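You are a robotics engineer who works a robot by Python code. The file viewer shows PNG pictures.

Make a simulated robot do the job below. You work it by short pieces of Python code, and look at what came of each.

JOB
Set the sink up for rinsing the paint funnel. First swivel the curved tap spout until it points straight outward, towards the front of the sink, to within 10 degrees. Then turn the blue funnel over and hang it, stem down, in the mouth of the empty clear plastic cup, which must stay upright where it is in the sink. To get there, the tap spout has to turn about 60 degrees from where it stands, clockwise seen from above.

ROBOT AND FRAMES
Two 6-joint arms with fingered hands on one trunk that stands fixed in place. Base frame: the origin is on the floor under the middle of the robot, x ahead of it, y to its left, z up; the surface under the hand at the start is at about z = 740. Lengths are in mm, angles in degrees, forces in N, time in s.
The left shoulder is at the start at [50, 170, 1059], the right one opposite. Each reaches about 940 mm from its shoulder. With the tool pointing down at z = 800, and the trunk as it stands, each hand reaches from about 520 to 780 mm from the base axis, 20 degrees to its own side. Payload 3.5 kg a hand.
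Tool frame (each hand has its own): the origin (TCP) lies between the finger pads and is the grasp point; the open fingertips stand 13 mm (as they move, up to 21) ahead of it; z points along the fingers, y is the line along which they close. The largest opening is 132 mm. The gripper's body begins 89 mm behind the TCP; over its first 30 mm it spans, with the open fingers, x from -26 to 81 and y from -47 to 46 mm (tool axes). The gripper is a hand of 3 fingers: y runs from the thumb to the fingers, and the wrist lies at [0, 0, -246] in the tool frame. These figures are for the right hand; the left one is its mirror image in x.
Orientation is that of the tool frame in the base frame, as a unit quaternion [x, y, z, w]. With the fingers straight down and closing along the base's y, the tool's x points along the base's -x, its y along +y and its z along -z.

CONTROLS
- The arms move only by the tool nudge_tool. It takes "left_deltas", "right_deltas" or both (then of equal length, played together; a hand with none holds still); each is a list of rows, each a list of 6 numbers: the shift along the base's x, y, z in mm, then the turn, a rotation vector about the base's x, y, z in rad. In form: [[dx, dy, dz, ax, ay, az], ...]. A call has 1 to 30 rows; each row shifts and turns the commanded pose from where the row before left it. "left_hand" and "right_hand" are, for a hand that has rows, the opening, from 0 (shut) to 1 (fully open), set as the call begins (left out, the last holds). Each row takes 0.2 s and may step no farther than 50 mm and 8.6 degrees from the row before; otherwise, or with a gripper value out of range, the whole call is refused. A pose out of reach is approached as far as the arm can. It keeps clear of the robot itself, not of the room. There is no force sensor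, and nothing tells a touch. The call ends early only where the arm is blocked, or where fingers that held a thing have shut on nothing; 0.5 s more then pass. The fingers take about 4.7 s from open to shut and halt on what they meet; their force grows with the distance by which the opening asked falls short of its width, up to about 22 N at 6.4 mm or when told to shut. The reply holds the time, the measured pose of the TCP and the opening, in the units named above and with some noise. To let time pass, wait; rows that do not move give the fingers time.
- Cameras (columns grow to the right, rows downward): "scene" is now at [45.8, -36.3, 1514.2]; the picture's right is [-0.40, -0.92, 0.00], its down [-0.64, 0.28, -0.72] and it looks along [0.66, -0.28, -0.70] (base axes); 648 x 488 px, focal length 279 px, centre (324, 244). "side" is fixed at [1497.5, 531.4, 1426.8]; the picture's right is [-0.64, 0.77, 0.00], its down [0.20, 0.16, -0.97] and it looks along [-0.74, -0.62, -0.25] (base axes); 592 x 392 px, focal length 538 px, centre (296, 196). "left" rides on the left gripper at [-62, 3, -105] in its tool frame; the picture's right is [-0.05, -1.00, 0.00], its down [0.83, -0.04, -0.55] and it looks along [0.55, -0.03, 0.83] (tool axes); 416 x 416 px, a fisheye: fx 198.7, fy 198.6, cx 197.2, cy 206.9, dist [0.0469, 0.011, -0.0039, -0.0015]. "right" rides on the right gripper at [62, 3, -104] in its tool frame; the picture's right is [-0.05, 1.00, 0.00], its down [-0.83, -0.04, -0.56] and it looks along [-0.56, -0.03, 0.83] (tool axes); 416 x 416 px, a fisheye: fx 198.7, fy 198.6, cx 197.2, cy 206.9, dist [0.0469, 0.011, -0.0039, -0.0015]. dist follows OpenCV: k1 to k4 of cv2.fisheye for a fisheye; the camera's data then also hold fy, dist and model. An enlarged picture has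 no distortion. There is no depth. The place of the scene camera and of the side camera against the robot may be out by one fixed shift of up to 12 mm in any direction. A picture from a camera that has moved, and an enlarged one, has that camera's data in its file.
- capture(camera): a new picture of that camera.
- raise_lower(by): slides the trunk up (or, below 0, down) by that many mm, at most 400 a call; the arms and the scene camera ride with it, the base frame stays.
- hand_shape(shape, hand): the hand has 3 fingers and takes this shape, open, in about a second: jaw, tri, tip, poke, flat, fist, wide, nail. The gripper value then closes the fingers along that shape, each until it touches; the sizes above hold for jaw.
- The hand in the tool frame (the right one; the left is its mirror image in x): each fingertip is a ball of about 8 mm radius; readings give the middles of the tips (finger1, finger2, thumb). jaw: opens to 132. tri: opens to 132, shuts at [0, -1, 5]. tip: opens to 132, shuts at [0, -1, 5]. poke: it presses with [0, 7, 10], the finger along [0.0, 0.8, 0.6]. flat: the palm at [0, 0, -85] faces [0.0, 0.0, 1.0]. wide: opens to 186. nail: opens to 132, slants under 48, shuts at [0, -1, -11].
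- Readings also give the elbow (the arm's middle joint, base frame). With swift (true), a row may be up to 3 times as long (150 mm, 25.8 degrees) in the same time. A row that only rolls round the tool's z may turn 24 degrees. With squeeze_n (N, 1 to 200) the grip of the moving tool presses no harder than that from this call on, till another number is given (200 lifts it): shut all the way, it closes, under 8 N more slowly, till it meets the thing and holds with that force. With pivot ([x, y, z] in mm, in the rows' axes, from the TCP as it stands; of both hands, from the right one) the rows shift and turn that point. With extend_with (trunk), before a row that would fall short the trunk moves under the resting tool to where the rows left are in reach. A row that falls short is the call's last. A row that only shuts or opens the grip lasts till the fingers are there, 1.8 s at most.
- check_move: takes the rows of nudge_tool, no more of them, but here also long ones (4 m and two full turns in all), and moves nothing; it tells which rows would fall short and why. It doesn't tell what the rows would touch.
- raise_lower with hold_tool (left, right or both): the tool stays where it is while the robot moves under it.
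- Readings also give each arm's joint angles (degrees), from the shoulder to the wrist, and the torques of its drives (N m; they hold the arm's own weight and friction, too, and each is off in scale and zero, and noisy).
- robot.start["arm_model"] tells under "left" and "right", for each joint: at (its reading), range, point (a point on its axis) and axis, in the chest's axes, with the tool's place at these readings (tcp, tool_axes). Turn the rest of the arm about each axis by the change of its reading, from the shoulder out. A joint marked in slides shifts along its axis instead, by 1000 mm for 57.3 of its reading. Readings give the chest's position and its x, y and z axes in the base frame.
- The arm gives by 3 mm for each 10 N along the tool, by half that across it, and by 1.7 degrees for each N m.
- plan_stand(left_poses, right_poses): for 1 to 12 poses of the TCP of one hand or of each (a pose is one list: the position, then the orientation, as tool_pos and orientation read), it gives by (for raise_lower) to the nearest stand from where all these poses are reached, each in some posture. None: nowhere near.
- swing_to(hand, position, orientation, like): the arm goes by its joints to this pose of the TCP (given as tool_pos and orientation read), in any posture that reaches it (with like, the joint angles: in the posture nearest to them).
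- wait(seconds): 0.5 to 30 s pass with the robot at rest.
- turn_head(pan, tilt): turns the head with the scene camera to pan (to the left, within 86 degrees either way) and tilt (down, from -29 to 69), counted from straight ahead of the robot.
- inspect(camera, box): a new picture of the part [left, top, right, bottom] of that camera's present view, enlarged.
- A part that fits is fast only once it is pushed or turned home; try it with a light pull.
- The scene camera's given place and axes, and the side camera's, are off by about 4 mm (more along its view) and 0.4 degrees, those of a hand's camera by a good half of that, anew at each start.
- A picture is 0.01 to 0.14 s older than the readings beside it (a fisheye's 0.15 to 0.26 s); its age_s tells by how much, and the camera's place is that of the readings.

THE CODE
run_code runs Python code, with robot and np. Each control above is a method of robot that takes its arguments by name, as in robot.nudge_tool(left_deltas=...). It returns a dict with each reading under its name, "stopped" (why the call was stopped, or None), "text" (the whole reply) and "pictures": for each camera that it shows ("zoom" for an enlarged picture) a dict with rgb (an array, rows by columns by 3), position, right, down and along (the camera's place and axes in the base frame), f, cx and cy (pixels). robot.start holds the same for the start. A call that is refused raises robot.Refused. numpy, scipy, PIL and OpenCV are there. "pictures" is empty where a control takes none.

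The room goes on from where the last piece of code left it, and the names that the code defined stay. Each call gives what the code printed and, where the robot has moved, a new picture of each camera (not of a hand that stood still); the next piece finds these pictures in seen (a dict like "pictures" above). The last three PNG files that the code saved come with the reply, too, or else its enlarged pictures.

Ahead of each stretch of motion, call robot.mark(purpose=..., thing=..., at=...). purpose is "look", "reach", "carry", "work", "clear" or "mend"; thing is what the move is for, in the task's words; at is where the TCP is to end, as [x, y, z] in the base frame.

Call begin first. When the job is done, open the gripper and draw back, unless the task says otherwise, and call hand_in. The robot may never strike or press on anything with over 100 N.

Request:
begin()

```text
The code runs in /workdir/runs/start0.
time_s: 0.0
left_tool_pos: [683.4, 170.3, 1098.0]
left_orientation: [0.0, 1.0, 0.0, 0.0]
left_finger_gap: 131.9
left_shape: jaw
left_fingertips: [[-11.8, 73.9, 4.5], [12.3, 74.2, 4.7], [-0.8, -74.5, 3.9]]
left_joint angles: [0.0, 114.4, 0.0, 15.7, 0.0, -114.4, 90.0]
left_joint torques: [-0.47, 18.39, -0.33, 7.46, -0.03, 0.12, -0.02]
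left_elbow: [589.0, 171.7, 1304.5]
right_tool_pos: [683.4, -171.2, 1078.7]
right_orientation: [0.0, 1.0, 0.001, 0.0]
right_finger_gap: 132.0
right_shape: jaw
right_fingertips: [[11.8, 74.3, 5.1], [-12.1, 74.6, 4.3], [-0.8, -74.7, 4.3]]
right_joint angles: [0.0, 113.0, 0.0, 15.2, 0.0, -113.0, -90.0]
right_joint torques: [0.23, 15.52, -1.29, 8.54, 0.17, -0.25, 0.13]
right_elbow: [590.2, -170.5, 1290.3]
trunk travel left (down, up): [-544.0, 166.0]
chest position: [0.9, 0.3, 1058.6]
chest axes: [[1.0, 0.0, -0.0012], [0.0, 1.0, 0.0], [0.0012, 0.0, 1.0]]
head pan, tilt: [-23.4, 44.2]
at 0 s; pictures: scene, right, left, side
```

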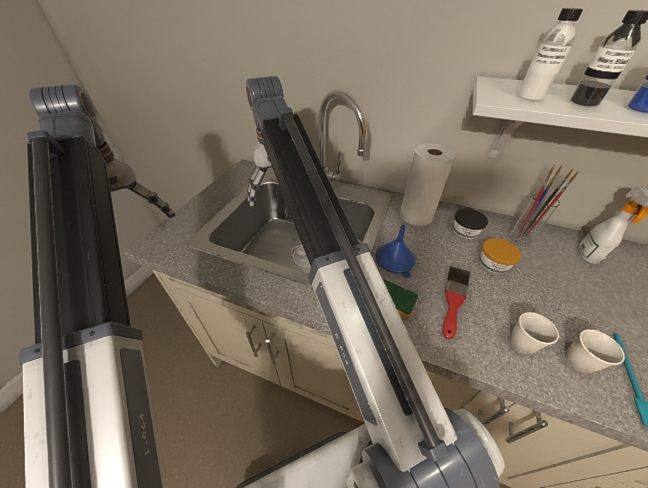

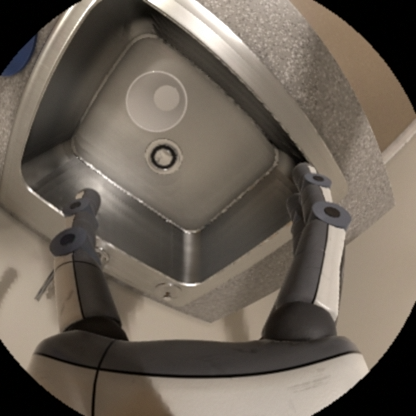

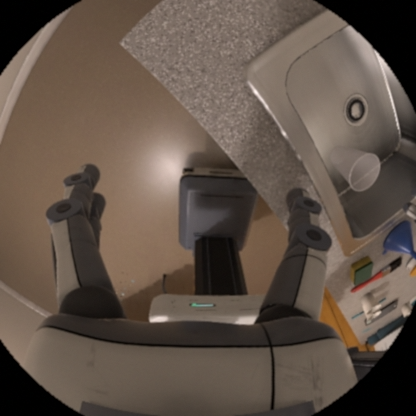

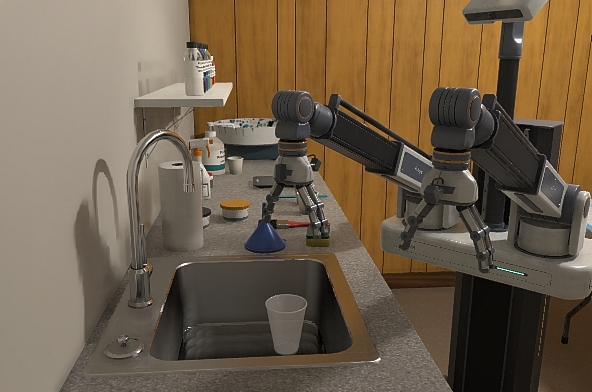

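```python
import json
s=robot.start
print(s.keys())
print(json.dumps(s['arm_model'],default=lambda o:o.tolist()))
for k,v in s['pictures'].items():
    print(k,{a:b for a,b in v.items() if a!='rgb'})
r=robot.inspect(camera='side',box=[100,110,340,330])
r=robot.inspect(camera='scene',box=[290,70,450,300])
```

```text
dict_keys(['stopped', 'text', 'time_s', 'left_tool_pos', 'left_orientation', 'left_finger_gap', 'left_shape', 'left_fingertips', 'left_joint angles', 'left_joint torques', 'left_elbow', 'right_tool_pos', 'right_orientation', 'right_finger_gap', 'right_shape', 'right_fingertips', 'right_joint angles', 'right_joint torques', 'right_elbow', 'trunk travel left (down, up)', 'chest position', 'chest axes', 'head pan, tilt', 'pictures', 'arm_model'])
{"left": {"at": [0.0, 114.38, 0.0, 15.7, 0.0, -114.37, 90.0], "range": [[-107.0, 107.0], [38.0, 138.0], [0.0, 0.0], [0.0, 16.0], [-164.0, 164.0], [-115.0, 115.0], [-172.0, 172.0]], "point": [[48.9, 170.0, -129.2], [48.7, 170.0, 0.8], [321.8, 170.0, 125.0], [589.4, 170.0, 246.7], [589.4, 170.0, 246.7], [680.5, 170.0, 288.1], [680.6, 170.0, 223.1]], "axis": [[-0.0012, 0.0, 1.0], [0.0, -1.0, 0.0], [0.0, 0.0, 0.0], [0.9103, 0.0, 0.4139], [-0.9103, 0.0, -0.4139], [0.0, -1.0, 0.0], [-0.0015, 0.0, 1.0]], "slides": [false, false, false, true, false, false, false], "tcp": [680.8, 170.0, 41.7], "tool_axes": [[-1.0, 0.0001, -0.0015], [0.0001, 1.0, 0.0], [0.0015, 0.0, -1.0]]}, "right": {"at": [0.0, 112.97, 0.0, 15.25, -0.01, -112.96, -90.0], "range": [[-107.0, 107.0], [38.0, 138.0], [0.0, 0.0], [0.0, 16.0], [-164.0, 164.0], [-115.0, 115.0], [-172.0, 172.0]], "point": [[48.9, -170.0, -129.2], [48.7, -170.0, 0.8], [324.8, -170.0, 118.2], [588.1, -170.0, 230.2], [588.1, -170.0, 230.2], [680.1, -170.0, 269.3], [680.2, -170.0, 204.3]],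 "axis": [[0.0012, 0.0, -1.0], [0.0, -1.0, 0.0], [0.0, 0.0, 0.0], [0.9202, 0.0, 0.3914], [0.9202, 0.0, 0.3914], [0.0, -1.0, 0.0001], [0.0015, -0.0001, -1.0]], "slides": [false, false, false, true, false, false, false], "tcp": [680.5, -170.0, 23.0], "tool_axes": [[-1.0, 0.0001, -0.0015], [0.0001, 1.0, -0.0001], [0.0015, -0.0001, -1.0]]}}
scene {'position': array([  45.8,  -36.3, 1514.2]), 'right': array([-3.967e-01, -9.180e-01,  5.000e-04]), 'down': array([-0.6412,  0.2767, -0.7157]), 'along': array([ 0.6569, -0.2842, -0.6984]), 'f': 279.4, 'cx': 324.0, 'cy': 244.0, 'age_s': 0.112}
right {'position': array([ 620.5, -166.2, 1183. ]), 'right': array([ 5.190e-02,  9.986e-01, -2.000e-04]), 'down': array([ 0.8308, -0.0431,  0.5548]), 'along': array([ 0.554 , -0.0291, -0.832 ]), 'f': 198.7, 'cx': 197.2, 'cy': 206.9, 'fy': 198.6, 'dist': array([ 0.0469,  0.011 , -0.0039, -0.0015]), 'model': 'fisheye', 'age_s': 0.192}
left {'position': array([ 746.9,  174.2, 1201.5]), 'right': array([ 0.0513, -0.9987, -0.0014]), 'down': array([-0.8298, -0.0434,  0.5564]), 'along': array([-0.5556, -0.0274, -0.831 ]), 'f': 198.7, 'cx': 197.2, 'cy': 206.9, 'fy': 198.6, 'dist': array([ 0.0469,  0.011 , -0.0039, -0.0015]), 'model': 'fisheye', 'age_s': 0.168}
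side {'position': array([1497.5,  531.4, 1426.8]), 'right': array([-0.6416,  0.767 ,  0.    ]), 'down': array([ 0.1952,  0.1633, -0.9671]), 'along': array([-0.7418, -0.6205, -0.2546]), 'f': 538.5, 'cx': 296.0, 'cy': 196.0, 'age_s': 0.083}
at 0 s; pictures: 002_zoom.png, 003_zoom.png
```

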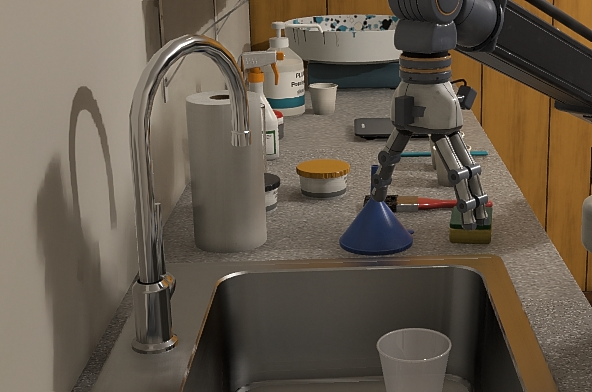

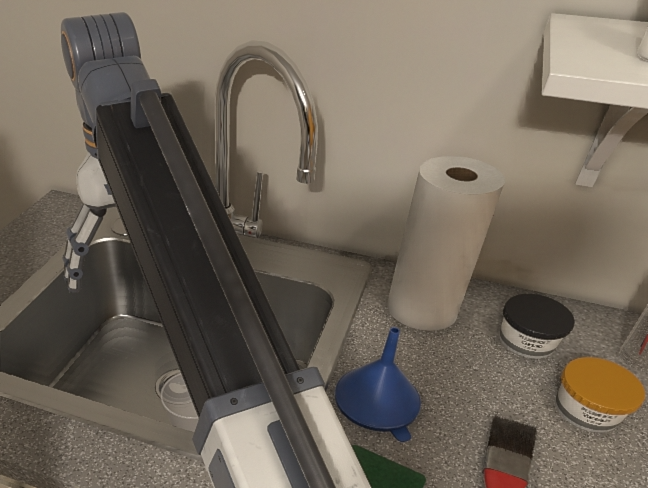

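```python
import cv2
from PIL import Image, ImageDraw
from scipy.spatial.transform import Rotation as Rot
from scipy.optimize import least_squares
np.set_printoptions(precision=3,suppress=True,linewidth=150)
def ray(c,u,v):
    if c.get('model')=='fisheye':
        K=np.array([[c['f'],0,c['cx']],[0,c['fy'],c['cy']],[0,0,1]])
        x=(u-c['cx'])/c['f'];y=(v-c['cy'])/c['fy'];rd=np.hypot(x,y);th=rd;k=c['dist']
        for i in range(30):
            th=rd/(1+k[0]*th**2+k[1]*th**4+k[2]*th**6+k[3]*th**8)
        d=np.array([x/rd*np.sin(th),y/rd*np.sin(th),np.cos(th)])
    else:
        d=np.array([(u-c['cx'])/c['f'],(v-c['cy'])/c.get('fy',c['f']),1])
    w=d[0]*np.array(c['right'])+d[1]*np.array(c['down'])+d[2]*np.array(c['along'])
    return np.array(c['position'],float),w/np.linalg.norm(w)
def proj(c,P):
    P=np.atleast_2d(P)-np.array(c['position'])
    x=P@c['right'];y=P@c['down'];z=P@c['along']
    if c.get('model')=='fisheye':
        r=np.hypot(x,y);th=np.arctan2(r,z);k=c['dist']
        rd=th*(1+k[0]*th**2+k[1]*th**4+k[2]*th**6+k[3]*th**8)
        return np.c_[c['cx']+c['f']*rd*x/r,c['cy']+c['fy']*rd*y/r]
    return np.c_[c['cx']+c['f']*x/z,c['cy']+c.get('fy',c['f'])*y/z]
def onz(c,u,v,z):
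    o,d=ray(c,u,v);return o+d*(z-o[2])/d[2]
def tri(*obs):
    A=np.zeros((3,3));b=np.zeros(3);rs=[ray(*o) for o in obs]
    for o,d in rs:
        M=np.eye(3)-np.outer(d,d);A+=M;b+=M@o
    P=np.linalg.solve(A,b)
    return P,[round(float(np.linalg.norm(np.cross(P-o,d))),1) for o,d in rs]
def zoom(cam,box):
    return robot.inspect(camera=cam,box=box)['pictures']['zoom']
def save(c,name,scale=1,pts=None,lines=None,grid=False):
    im=Image.fromarray(np.asarray(c['rgb']).astype(np.uint8));im=im.resize((int(im.width*scale),int(im.height*scale)),Image.LANCZOS)
    d=ImageDraw.Draw(im)
    if grid:
        for x in range(0,c['rgb'].shape[1],50):
            d.line([(x*scale,0),(x*scale,8)],fill='yellow');d.text((x*scale+2,8),str(x),fill='yellow')
        for y in range(0,c['rgb'].shape[0],50):
            d.line([(0,y*scale),(8,y*scale)],fill='yellow');d.text((10,y*scale),str(y),fill='yellow')
    if pts is not None:
        for p in (proj(c,pts)+0.5)*scale-0.5: d.ellipse([p[0]-1.2,p[1]-1.2,p[0]+1.2,p[1]+1.2],fill='red')
    if lines is not None:
        for L in lines: d.line([tuple(p) for p in (proj(c,L)+0.5)*scale-0.5],fill='lime',width=1)
    im.save(name)
Z={}
Z['side_tap']=zoom('side',[100,120,220,320])
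Z['scene_tap']=zoom('scene',[300,80,390,190])
Z['side_sink']=zoom('side',[70,230,400,392])
for k in Z:
    print(k,Z[k]['rgb'].shape,{a:b for a,b in Z[k].items() if a!='rgb'}); save(Z[k],k+'.png',2)
```

```text
side_tap (392, 592, 3) {'position': array([1497.5,  531.4, 1426.8]), 'right': array([-0.642,  0.767,  0.   ]), 'down': array([ 0.195,  0.163, -0.967]), 'along': array([-0.742, -0.621, -0.255]), 'f': 1055.5, 'cx': 562.6, 'cy': 149.0, 'age_s': 0.083}
scene_tap (488, 648, 3) {'position': array([  45.8,  -36.3, 1514.2]), 'right': array([-0.397, -0.918,  0.001]), 'down': array([-0.641,  0.277, -0.716]), 'along': array([ 0.657, -0.284, -0.698]), 'f': 1239.4, 'cx': 230.8, 'cy': 727.6, 'age_s': 0.112}
side_sink (392, 592, 3) {'position': array([1497.5,  531.4, 1426.8]), 'right': array([-0.642,  0.767,  0.   ]), 'down': array([ 0.195,  0.163, -0.967]), 'along': array([-0.742, -0.621, -0.255]), 'f': 966.0, 'cx': 405.4, 'cy': 40.4, 'age_s': 0.083}
at 0 s; pictures: side_tap.png, scene_tap.png, side_sink.png
```

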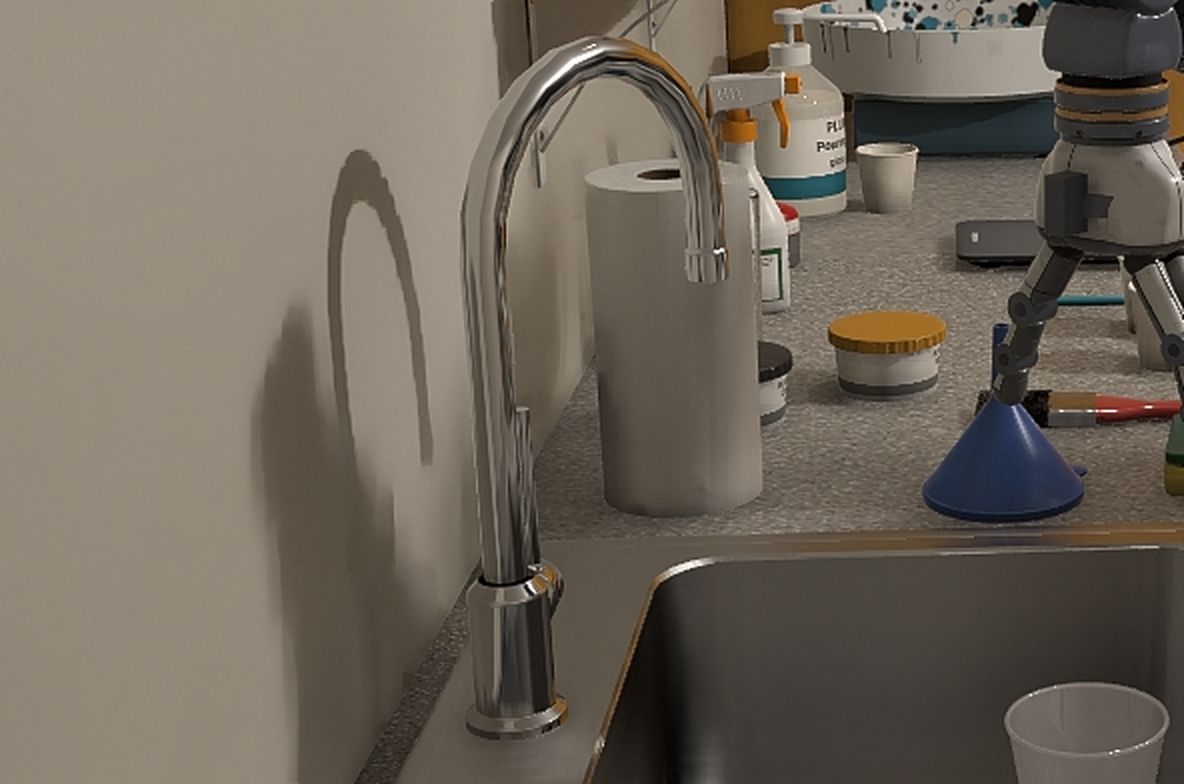

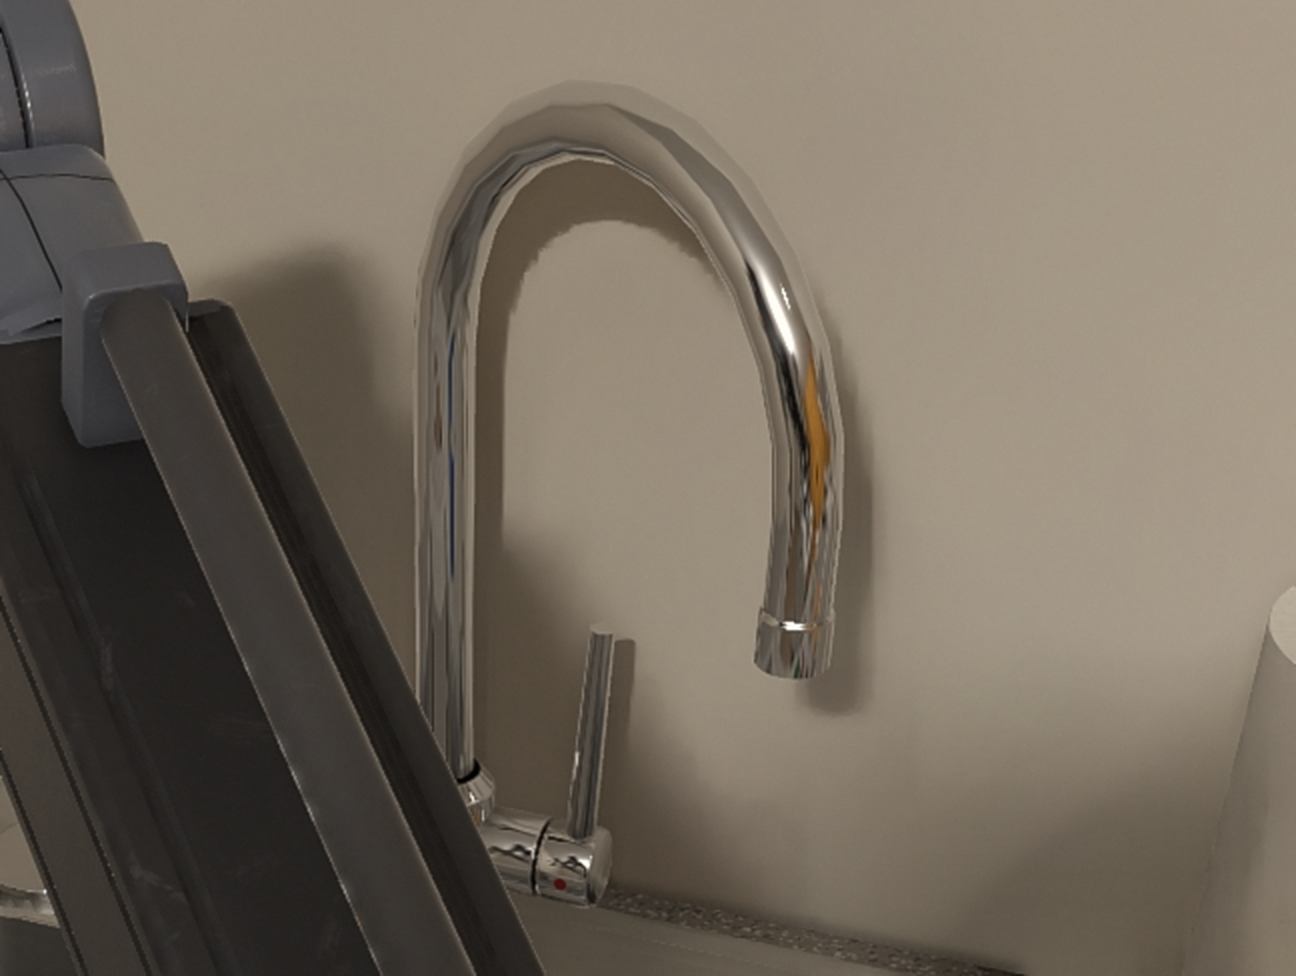

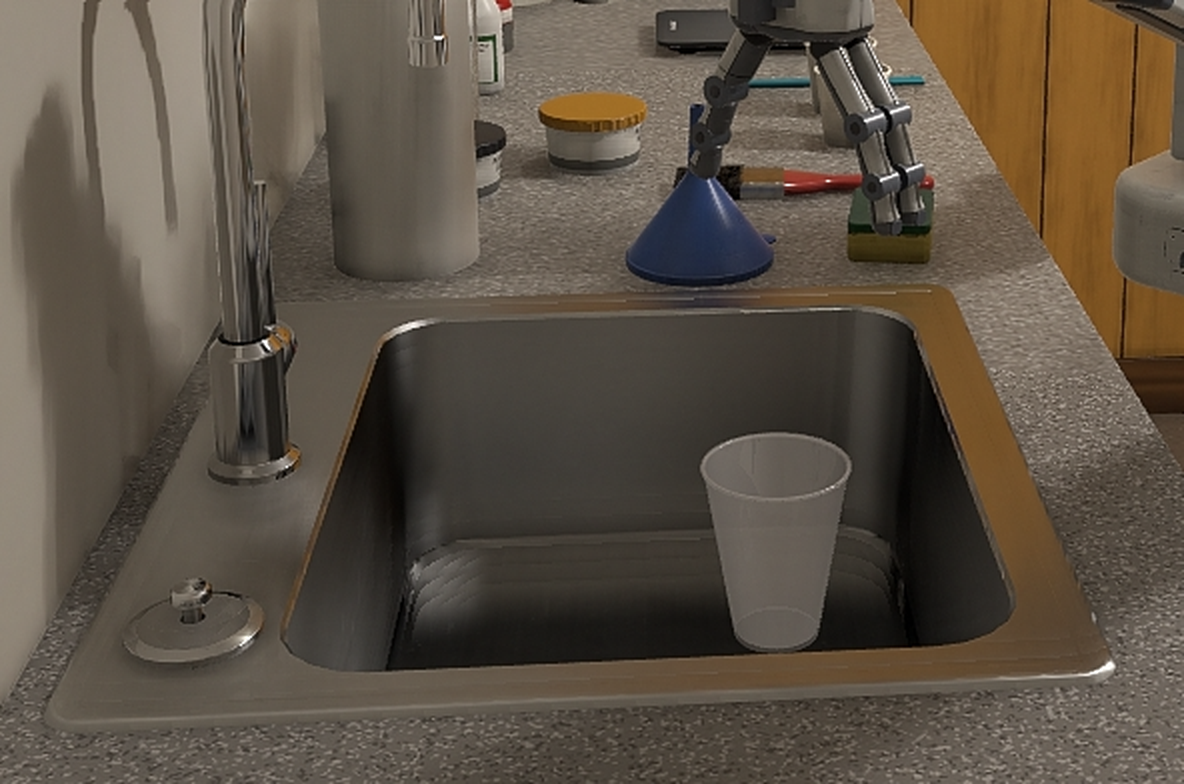

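```python
Z['scene_sink']=zoom('scene',[170,150,410,330])
Z['scene_fun']=zoom('scene',[355,215,445,290])
Z['side_fun']=zoom('side',[220,190,320,260])
for k in ['scene_sink','scene_fun','side_fun']: save(Z[k],k+'.png',2)
print('spout tip',tri((Z['side_tap'],707/2,277/2),(Z['scene_tap'],792/2,660/2)))
print('lever tip',tri((Z['side_tap'],522/2,409/2),(Z['scene_tap'],602/2,628/2)))
print('collar',tri((Z['side_tap'],505/2,579/2),(Z['scene_tap'],447/2,768/2)))
```

```text
spout tip (array([ 719.768, -447.474, 1120.55 ]), [3.5, 3.5])
lever tip (array([ 855.875, -444.217, 1071.91 ]), [3.6, 3.6])
collar (array([ 904.212, -399.292,  997.837]), [3.7, 3.7])
at 0 s; pictures: scene_sink.png, scene_fun.png, side_fun.png
```

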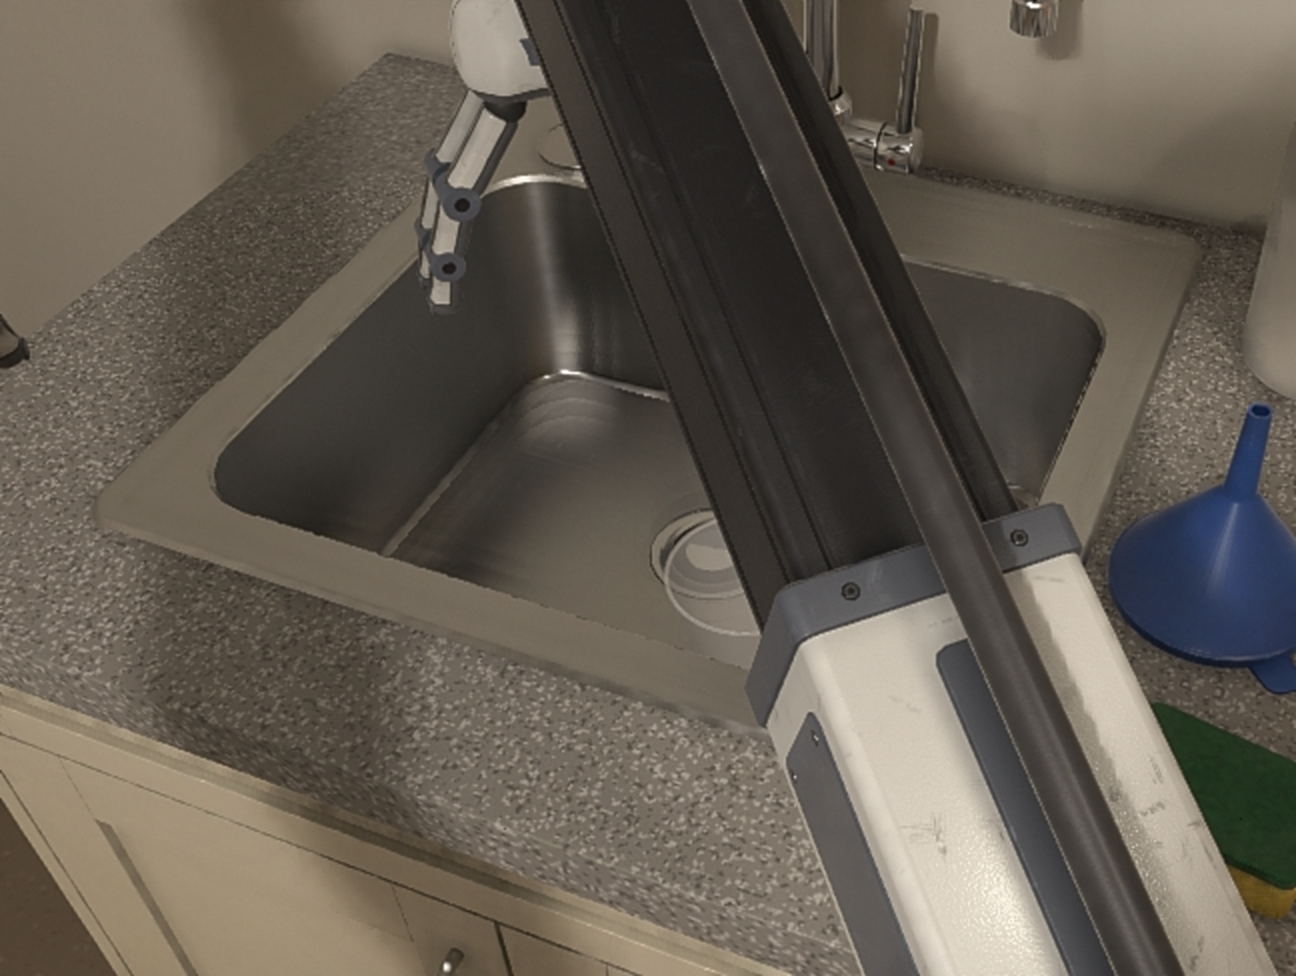

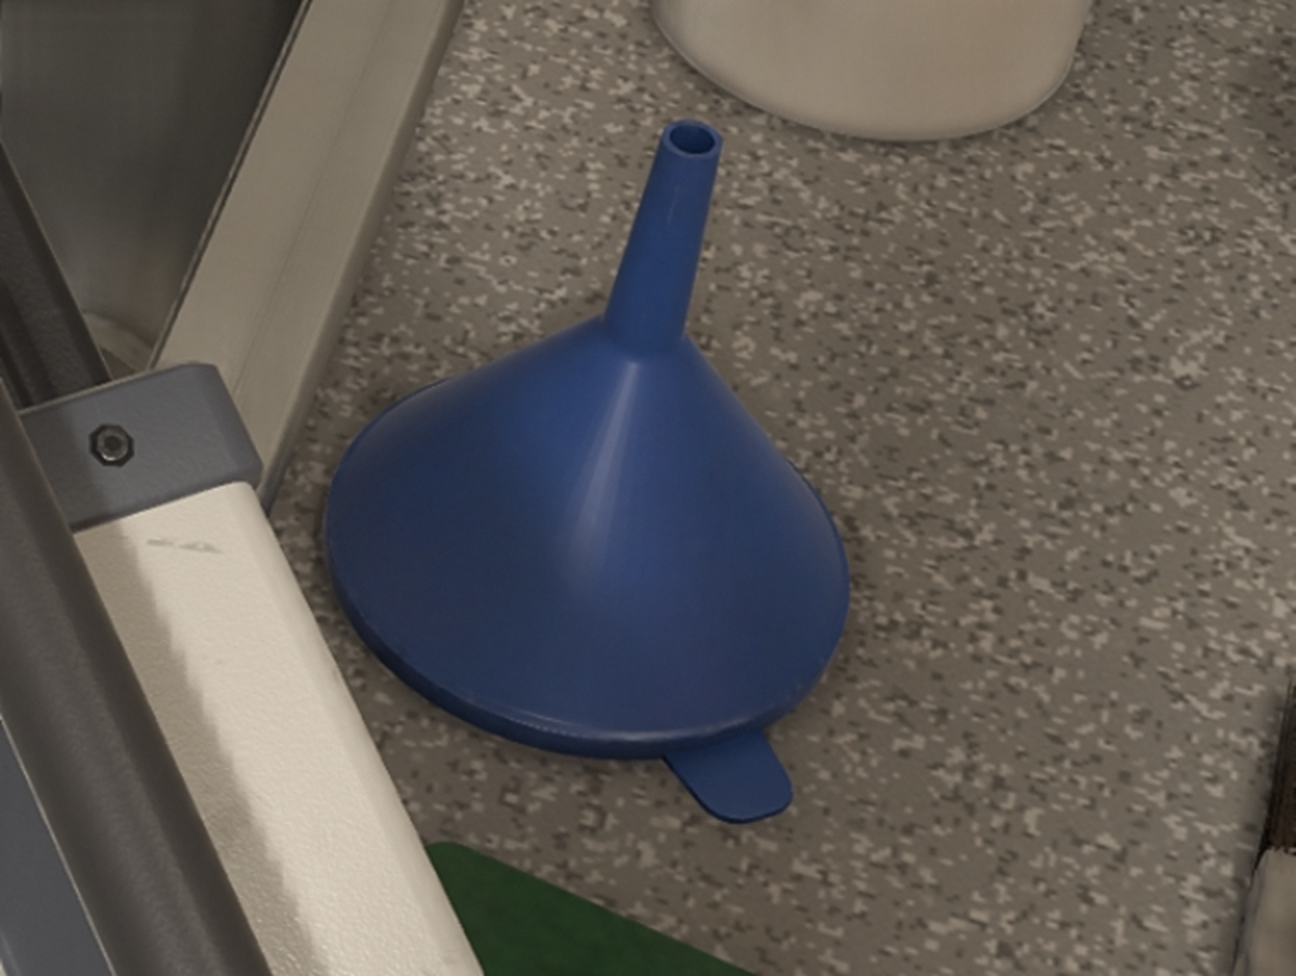

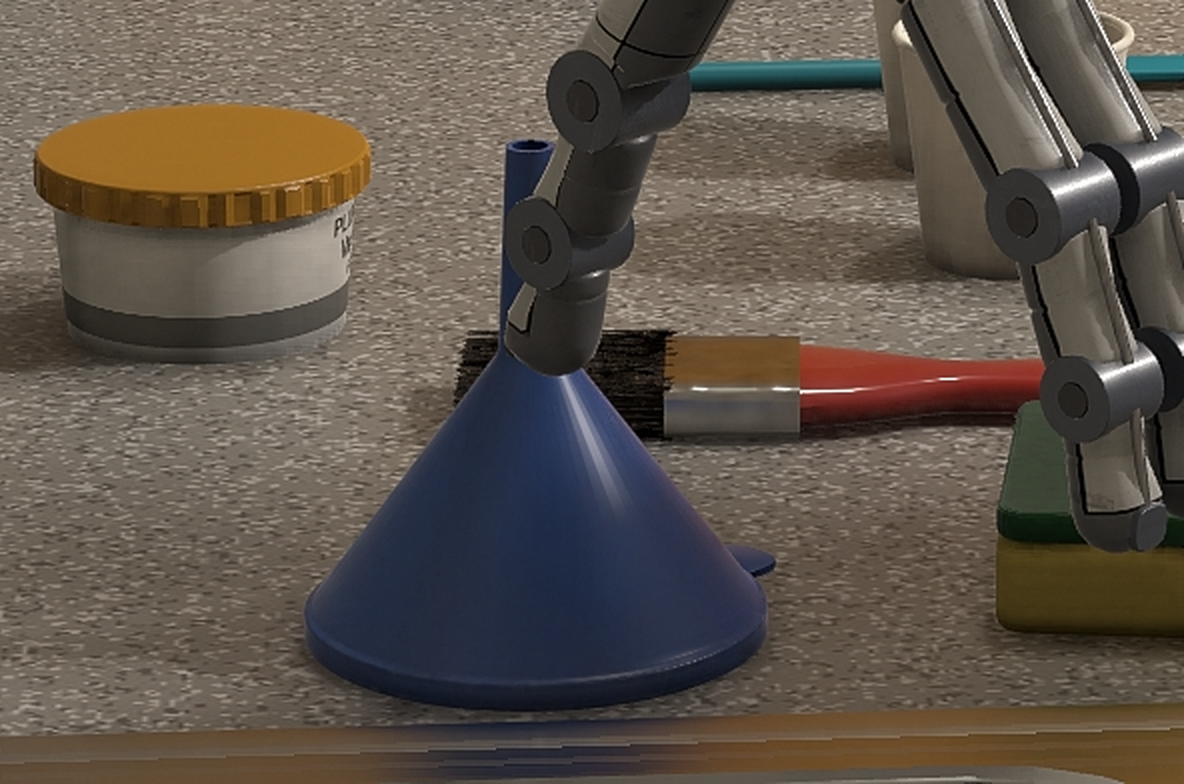

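```python
Z['r_cup']=zoom('right',[100,50,220,190])
Z['l_cup']=zoom('left',[300,110,416,290])
Z['r_tap']=zoom('right',[10,190,200,340])
for k in ['r_cup','l_cup','r_tap']: save(Z[k],k+'.png',2); print(k,Z[k]['rgb'].shape,{a:b for a,b in Z[k].items() if a!='rgb'})
```

```text
r_cup (416, 416, 3) {'position': array([ 620.5, -166.2, 1183. ]), 'right': array([ 0.052,  0.999, -0.   ]), 'down': array([ 0.831, -0.043,  0.555]), 'along': array([ 0.554, -0.029, -0.832]), 'f': 429.4, 'cx': 317.8, 'cy': 452.5, 'age_s': 0.192}
l_cup (416, 416, 3) {'position': array([ 746.9,  174.2, 1201.5]), 'right': array([ 0.051, -0.999, -0.001]), 'down': array([-0.83 , -0.043,  0.556]), 'along': array([-0.556, -0.027, -0.831]), 'f': 145.7, 'cx': 103.4, 'cy': 312.2, 'age_s': 0.168}
r_tap (416, 416, 3) {'position': array([ 620.5, -166.2, 1183. ]), 'right': array([ 0.052,  0.999, -0.   ]), 'down': array([ 0.831, -0.043,  0.555]), 'along': array([ 0.554, -0.029, -0.832]), 'f': 264.2, 'cx': 411.5, 'cy': 76.5, 'age_s': 0.192}
at 0 s; pictures: r_cup.png, l_cup.png, r_tap.png
```

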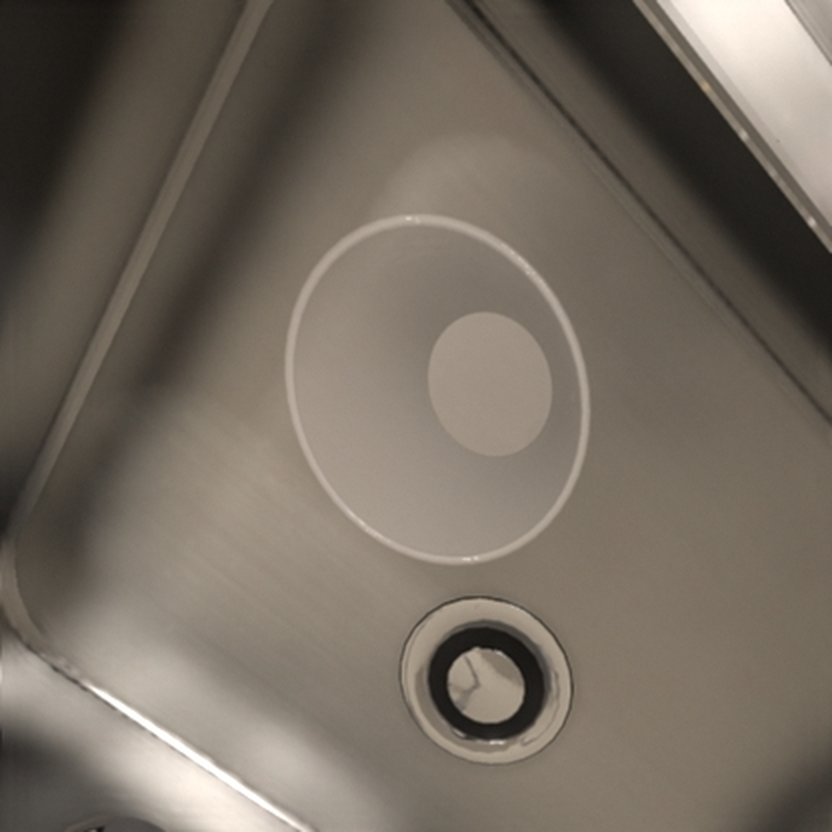

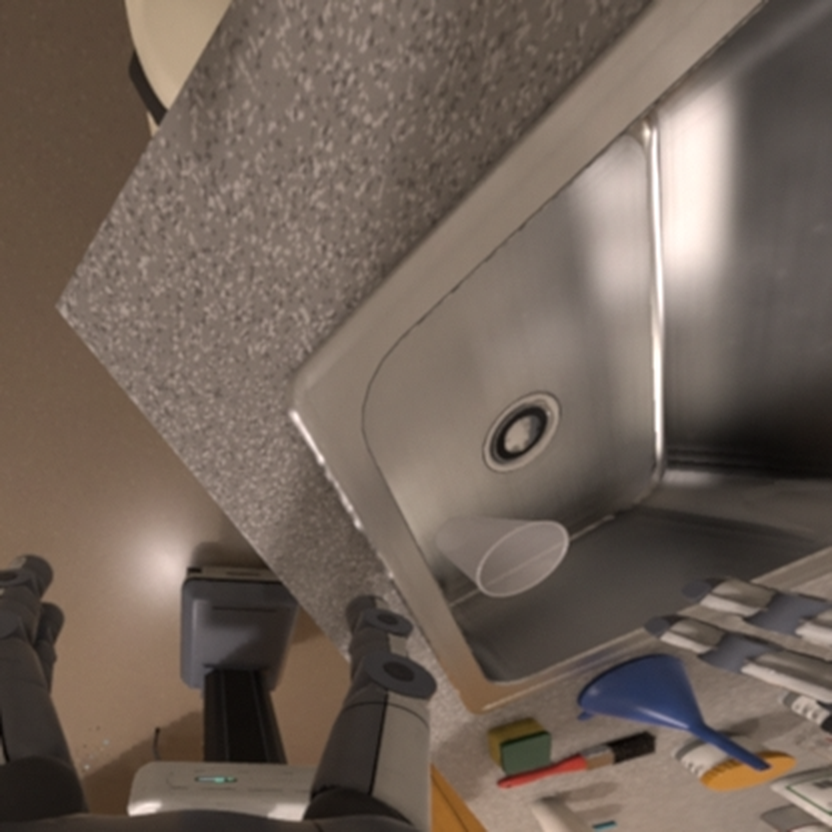

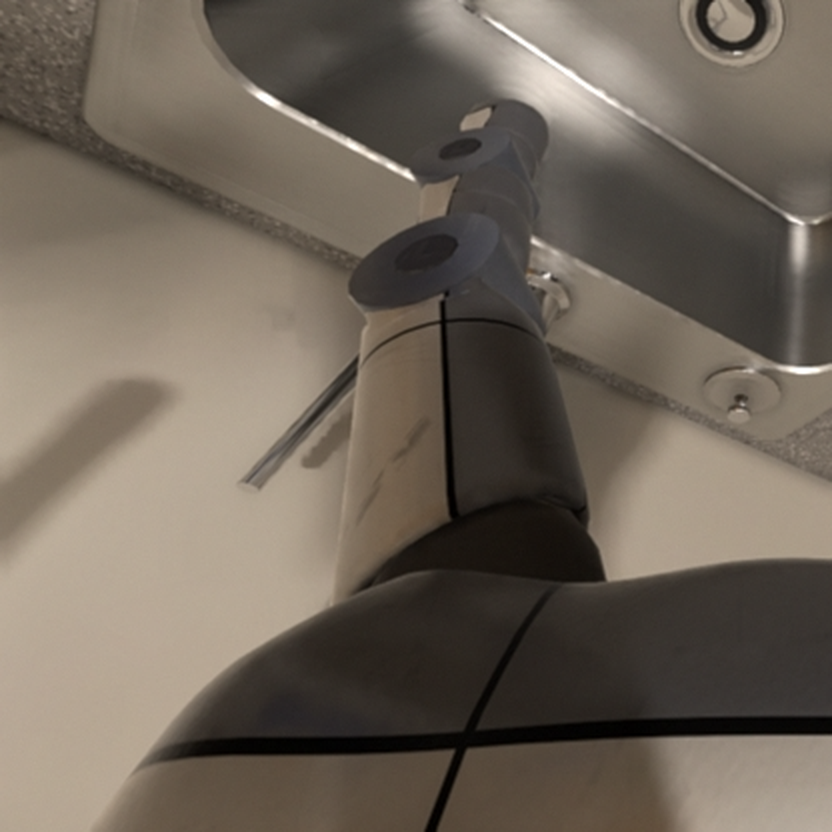

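```python
def O(k,u,v,s=2): return (Z[k],(u+0.5)/s-0.5,(v+0.5)/s-0.5)
print('FL',tri(O('side_sink',1112,672),O('scene_sink',97,515),O('l_cup',290,405)))
print('FR',tri(O('side_sink',945,287),O('l_cup',475,712)))
print('BR',tri(O('scene_sink',1198,240),O('r_tap',88,130)))
print('drain',tri(O('r_cup',486,680),O('l_cup',522,432)))
print('stem',tri(O('scene_fun',692,138),O('side_fun',530,146),O('l_cup',767,765)))
print('lever',tri(O('r_tap',248,486),O('side_tap',522,409),O('scene_tap',602,628)))
print('knob',tri(O('r_tap',739,411),O('side_sink',191,594)))
print('cup rim',tri(O('r_cup',438,390),O('side_sink',776,466),O('l_cup',522,558)))
print('cup base',tri(O('r_cup',490,384),O('side_sink',776,628)))
Z['side_rh']=zoom('side',[250,170,350,250])
Z['side_lh']=zoom('side',[390,190,510,280])
Z['scene_h']=zoom('scene',[140,140,280,230])
for k in ['side_rh','side_lh','scene_h']:
    P=[]
    for h in ['left','right']:
        R=Rot.from_quat(s[h+'_orientation']);P+=list(R.apply(s[h+'_fingertips'])+s[h+'_tool_pos'])
    save(Z[k],k+'.png',2,pts=np.array(P)); print(k,(proj(Z[k],np.array(P))+.5)*2-.5)
```

```text
FL (array([768.031, 108.045, 914.02 ]), [2.4, 5.0, 2.7])
FR (array([ 425.834, -235.592,  922.451]), [4.8, 4.8])
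BR (array([ 766.373, -629.749,  904.372]), [1.4, 1.4])
drain (array([ 769.523, -254.436,  726.454]), [3.6, 3.6])
stem (array([ 474.368, -444.318, 1032.072]), [7.0, 7.0, 9.2])
lever (array([ 859.394, -441.162, 1071.05 ]), [5.4, 2.7, 6.3])
knob (array([1034.391, -257.192,  937.895]), [0.6, 0.6])
cup rim (array([ 631.941, -226.123,  859.912]), [4.8, 5.9, 7.5])
cup base (array([ 633.276, -227.147,  749.029]), [3.9, 3.9])
side_rh [[2364.104  985.995]
 [2421.971  944.313]
 [1587.015  761.201]
 [ 785.185  630.288]
 [ 714.891  655.967]
 [ 219.385  503.428]]
side_lh [[  860.496   702.203]
 [  911.933   665.153]
 [  169.754   502.388]
 [ -542.981   386.021]
 [ -605.464   408.847]
 [-1045.912   273.257]]
scene_h [[-376.26   882.577]
 [-390.351  943.625]
 [ 268.62   758.452]
 [1026.165  673.446]
 [1006.16   626.224]
 [1503.013  533.165]]
at 0 s; pictures: side_rh.png, side_lh.png, scene_h.png
```

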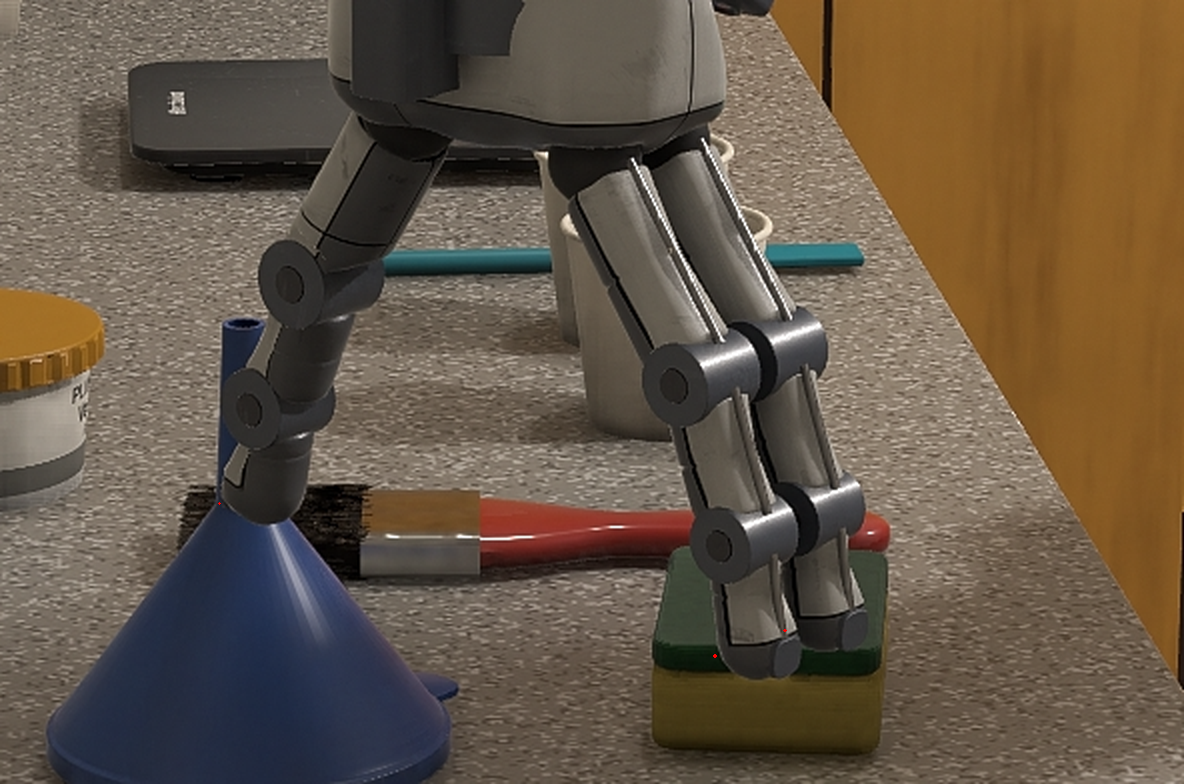

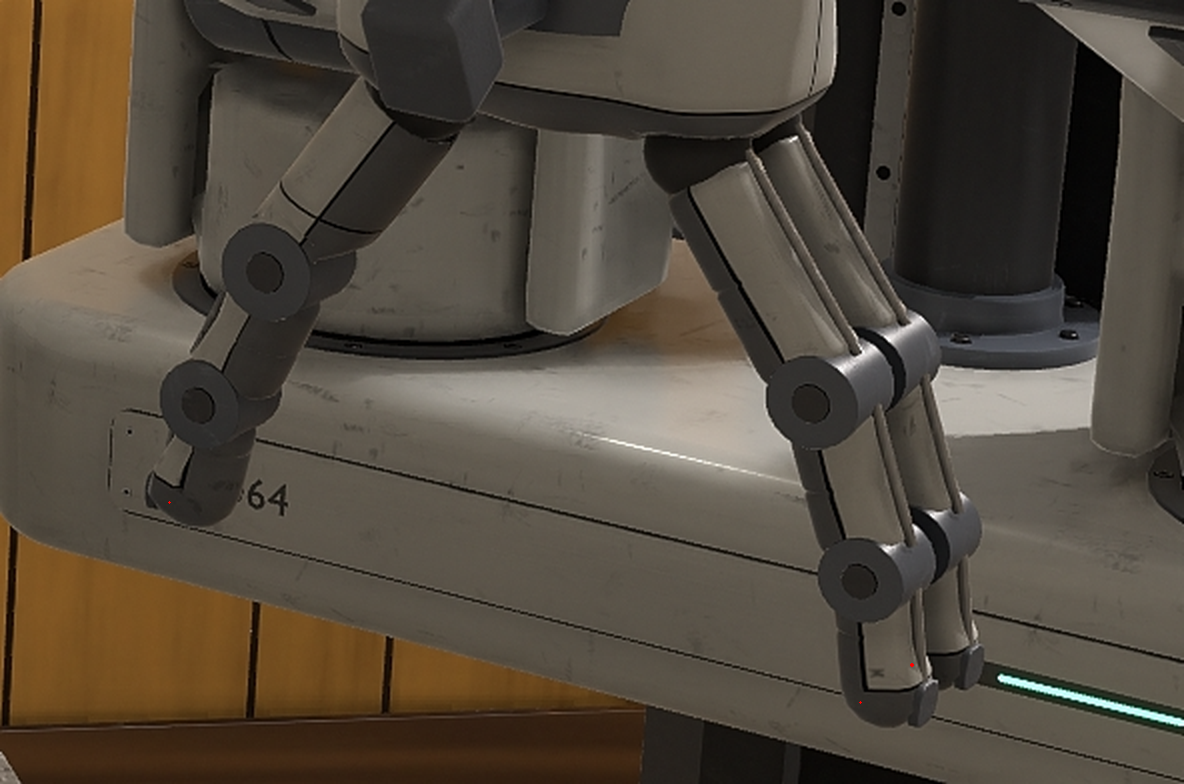

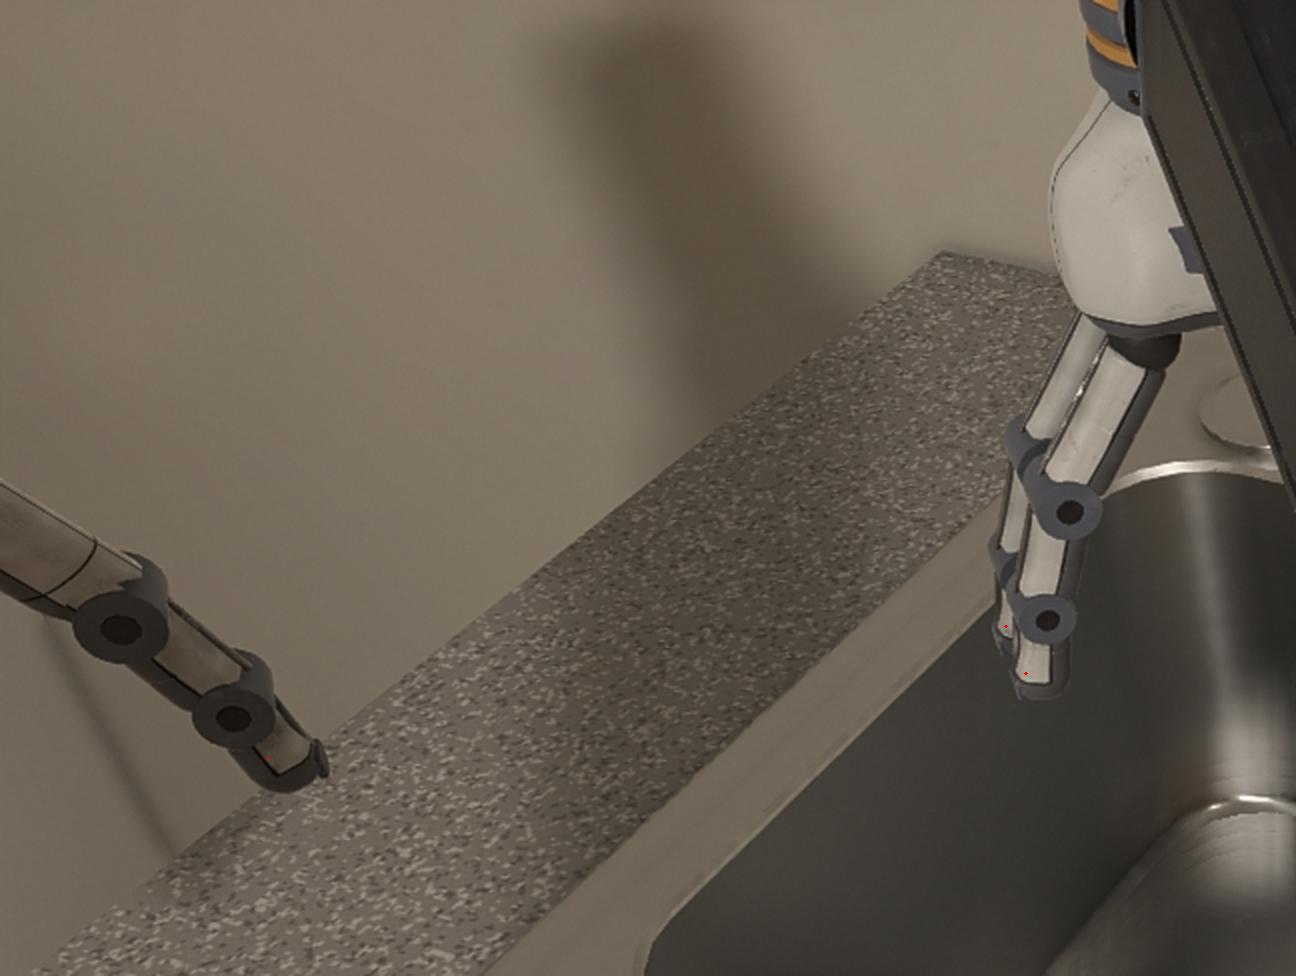

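```python
CORR={k:np.zeros(6) for k in ['scene','side','left','right']}
def camname(k):
    return {'scene':'scene','side':'side','r':'right','l':'left','right':'right','left':'left'}[k.split('_')[0]]
def corr(c,name,p=None):
    p=CORR[name] if p is None else p
    M=np.c_[c['right'],c['down'],c['along']]
    M2=M@Rot.from_rotvec(np.radians(p[3:])).as_matrix()
    d=dict(c);d['position']=np.array(c['position'])+M@p[:3];d['right'],d['down'],d['along']=M2.T
    return d
def C(k): return corr(Z[k],camname(k))
def px(u,v,s=2): return np.array([(u+0.5)/s-0.5,(v+0.5)/s-0.5])
def tipw(st,h): return Rot.from_quat(st[h+'_orientation']).apply(st[h+'_fingertips'])+st[h+'_tool_pos']
TL=tipw(s,'left');TR=tipw(s,'right')
known=[('side_rh',TR[0],828,615),('side_rh',TR[1],757,642),('side_rh',TR[2],264,488),('side_lh',TL[0],888,690),('side_lh',TL[1],938,655),('side_lh',TL[2],199,490),('scene_h',TL[2],286,762),('scene_h',TR[0],1041,675)]
feat={'FL':[('side_sink',1112,672,3),('scene_sink',97,515,3),('l_cup',290,405,3)],
'FR':[('side_sink',945,287,4),('l_cup',475,712,4)],
'BR':[('scene_sink',1198,240,4),('r_tap',88,130,4)],
'drain':[('r_cup',486,680,1.5),('l_cup',522,432,1.5)],
'stem':[('scene_fun',692,138,.5),('side_fun',530,146,.5),('l_cup',767,765,2)],
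'lever':[('r_tap',248,486,1),('side_tap',522,409,.7),('scene_tap',602,628,.7)],
'knob':[('r_tap',739,411,1),('side_sink',191,594,1)],
'spout':[('side_tap',707,277,1),('scene_tap',792,660,1)],
'cupbase':[('r_cup',490,384,1),('side_sink',776,628,1)]}
circ={'cuprim':[('r_cup',[(415,218),(289,365),(586,410),(460,561),(330,263),(535,278),(357,520),(560,505)]),
 ('side_sink',[(701,468),(851,464),(776,434),(776,499)]),
 ('scene_sink',[(665,570),(690,618),(740,633),(690,527)]),
 ('l_cup',[(477,577),(568,538),(500,596),(545,520)])]}
c0={'cuprim':[632,-226,860,45]}
def bundle():
    names=list(CORR);fn=list(feat);cn=list(circ)
    x0=np.r_[np.concatenate([CORR[n] for n in names]),np.concatenate([tri(*[(C(o[0]),*px(o[1],o[2])) for o in feat[f]])[0] for f in fn]),np.concatenate([c0[c] for c in cn])]
    def res(x,verbose=False):
        P={n:x[6*i:6*i+6] for i,n in enumerate(names)};r=[]
        for n in names:
            r+=list(P[n]/(np.r_[7,7,8,.35,.35,.35] if n in('scene','side') else np.r_[2,2,2.5,.2,.2,.2]))
        cc={}
        def cam(k):
            if k not in cc: cc[k]=corr(Z[k],None,P[camname(k)])
            return cc[k]
        def e(k,X,u,v):
            o,d=ray(cam(k),*px(u,v));return np.cross(X-o,d)
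        for k,X,u,v in known:
            r+=list(e(k,X,u,v)/1.2)
            if verbose: print(k,np.linalg.norm(e(k,X,u,v)).round(1),end='; ')
        for i,f in enumerate(fn):
            X=x[24+3*i:27+3*i]
            for k,u,v,sg in feat[f]: r+=list(e(k,X,u,v)/sg)
            if verbose: print('\n',f,X,[np.linalg.norm(e(k,X,u,v)).round(1) for k,u,v,sg in feat[f]],end='')
        for i,cname in enumerate(cn):
            q=x[24+3*len(fn)+4*i:][:4];rr=[]
            t=np.linspace(0,2*np.pi,1440);ring=q[:3]+q[3]*np.c_[np.cos(t),np.sin(t),0*t]
            for k,pp in circ[cname]:
                for u,v in pp:
                    o,d=ray(cam(k),*px(u,v));dist=np.linalg.norm(np.cross(ring-o,d),axis=1);j=dist.argmin()
                    n=np.cross([-np.sin(t[j]),np.cos(t[j]),0],d);n/=np.linalg.norm(n)
                    rr.append((ring[j]-o)@n)
            r+=list(np.array(rr)/1.0)
            if verbose: print('\n',cname,q,np.round(rr,1))
        return np.array(r)
    o=least_squares(res,x0);res(o.x,True)
    for i,n in enumerate(names): CORR[n]=o.x[6*i:6*i+6]
    print(CORR)
    return {f:o.x[24+3*i:27+3*i] for i,f in enumerate(fn)}
F=bundle()
```

```text
side_rh 0.5; side_rh 0.5; side_rh 0.3; side_lh 0.5; side_lh 0.1; side_lh 0.4; scene_h 1.2; scene_h 0.8; 
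 FL [772.953 106.761 912.103] [np.float64(2.4), np.float64(2.4), np.float64(3.0)]
 FR [ 416.204 -256.316  913.84 ] [np.float64(1.2), np.float64(1.2)]
 BR [ 760.791 -616.543  910.992] [np.float64(0.9), np.float64(0.9)]
 drain [ 770.195 -253.014  737.844] [np.float64(1.0), np.float64(1.0)]
 stem [ 481.471 -445.348 1032.953] [np.float64(0.1), np.float64(0.2), np.float64(2.4)]
 lever [ 868.737 -444.852 1066.804] [np.float64(0.3), np.float64(0.3), np.float64(0.2)]
 knob [1045.554 -258.971  933.704] [np.float64(0.0), np.float64(0.0)]
 spout [ 732.506 -448.951 1115.655] [np.float64(0.1), np.float64(0.1)]
 cupbase [ 635.432 -230.609  741.066] [np.float64(0.6), np.float64(0.6)]
 cuprim [ 636.237 -229.703  860.466   48.554] [-0.2 -0.1 -0.9 -0.5 -1.2 -1.  -0.5 -0.6  1.1  0.1  0.  -1.  -0.3  0.5  0.8  1.6  1.1 -0.6  1.3  0.6]
{'scene': array([-4.41 , -3.132,  4.594, -0.238, -0.107,  0.074]), 'side': array([-3.923,  0.7  , -9.434, -0.106, -0.277, -0.296]), 'left': array([ 2.633, -0.38 , -5.459,  0.064,  0.38 ,  0.126]), 'right': array([ 1.316,  0.364, -2.548, -0.024,  0.018,  0.068])}
at 0 s; pictures: none, as the robot has not moved
```

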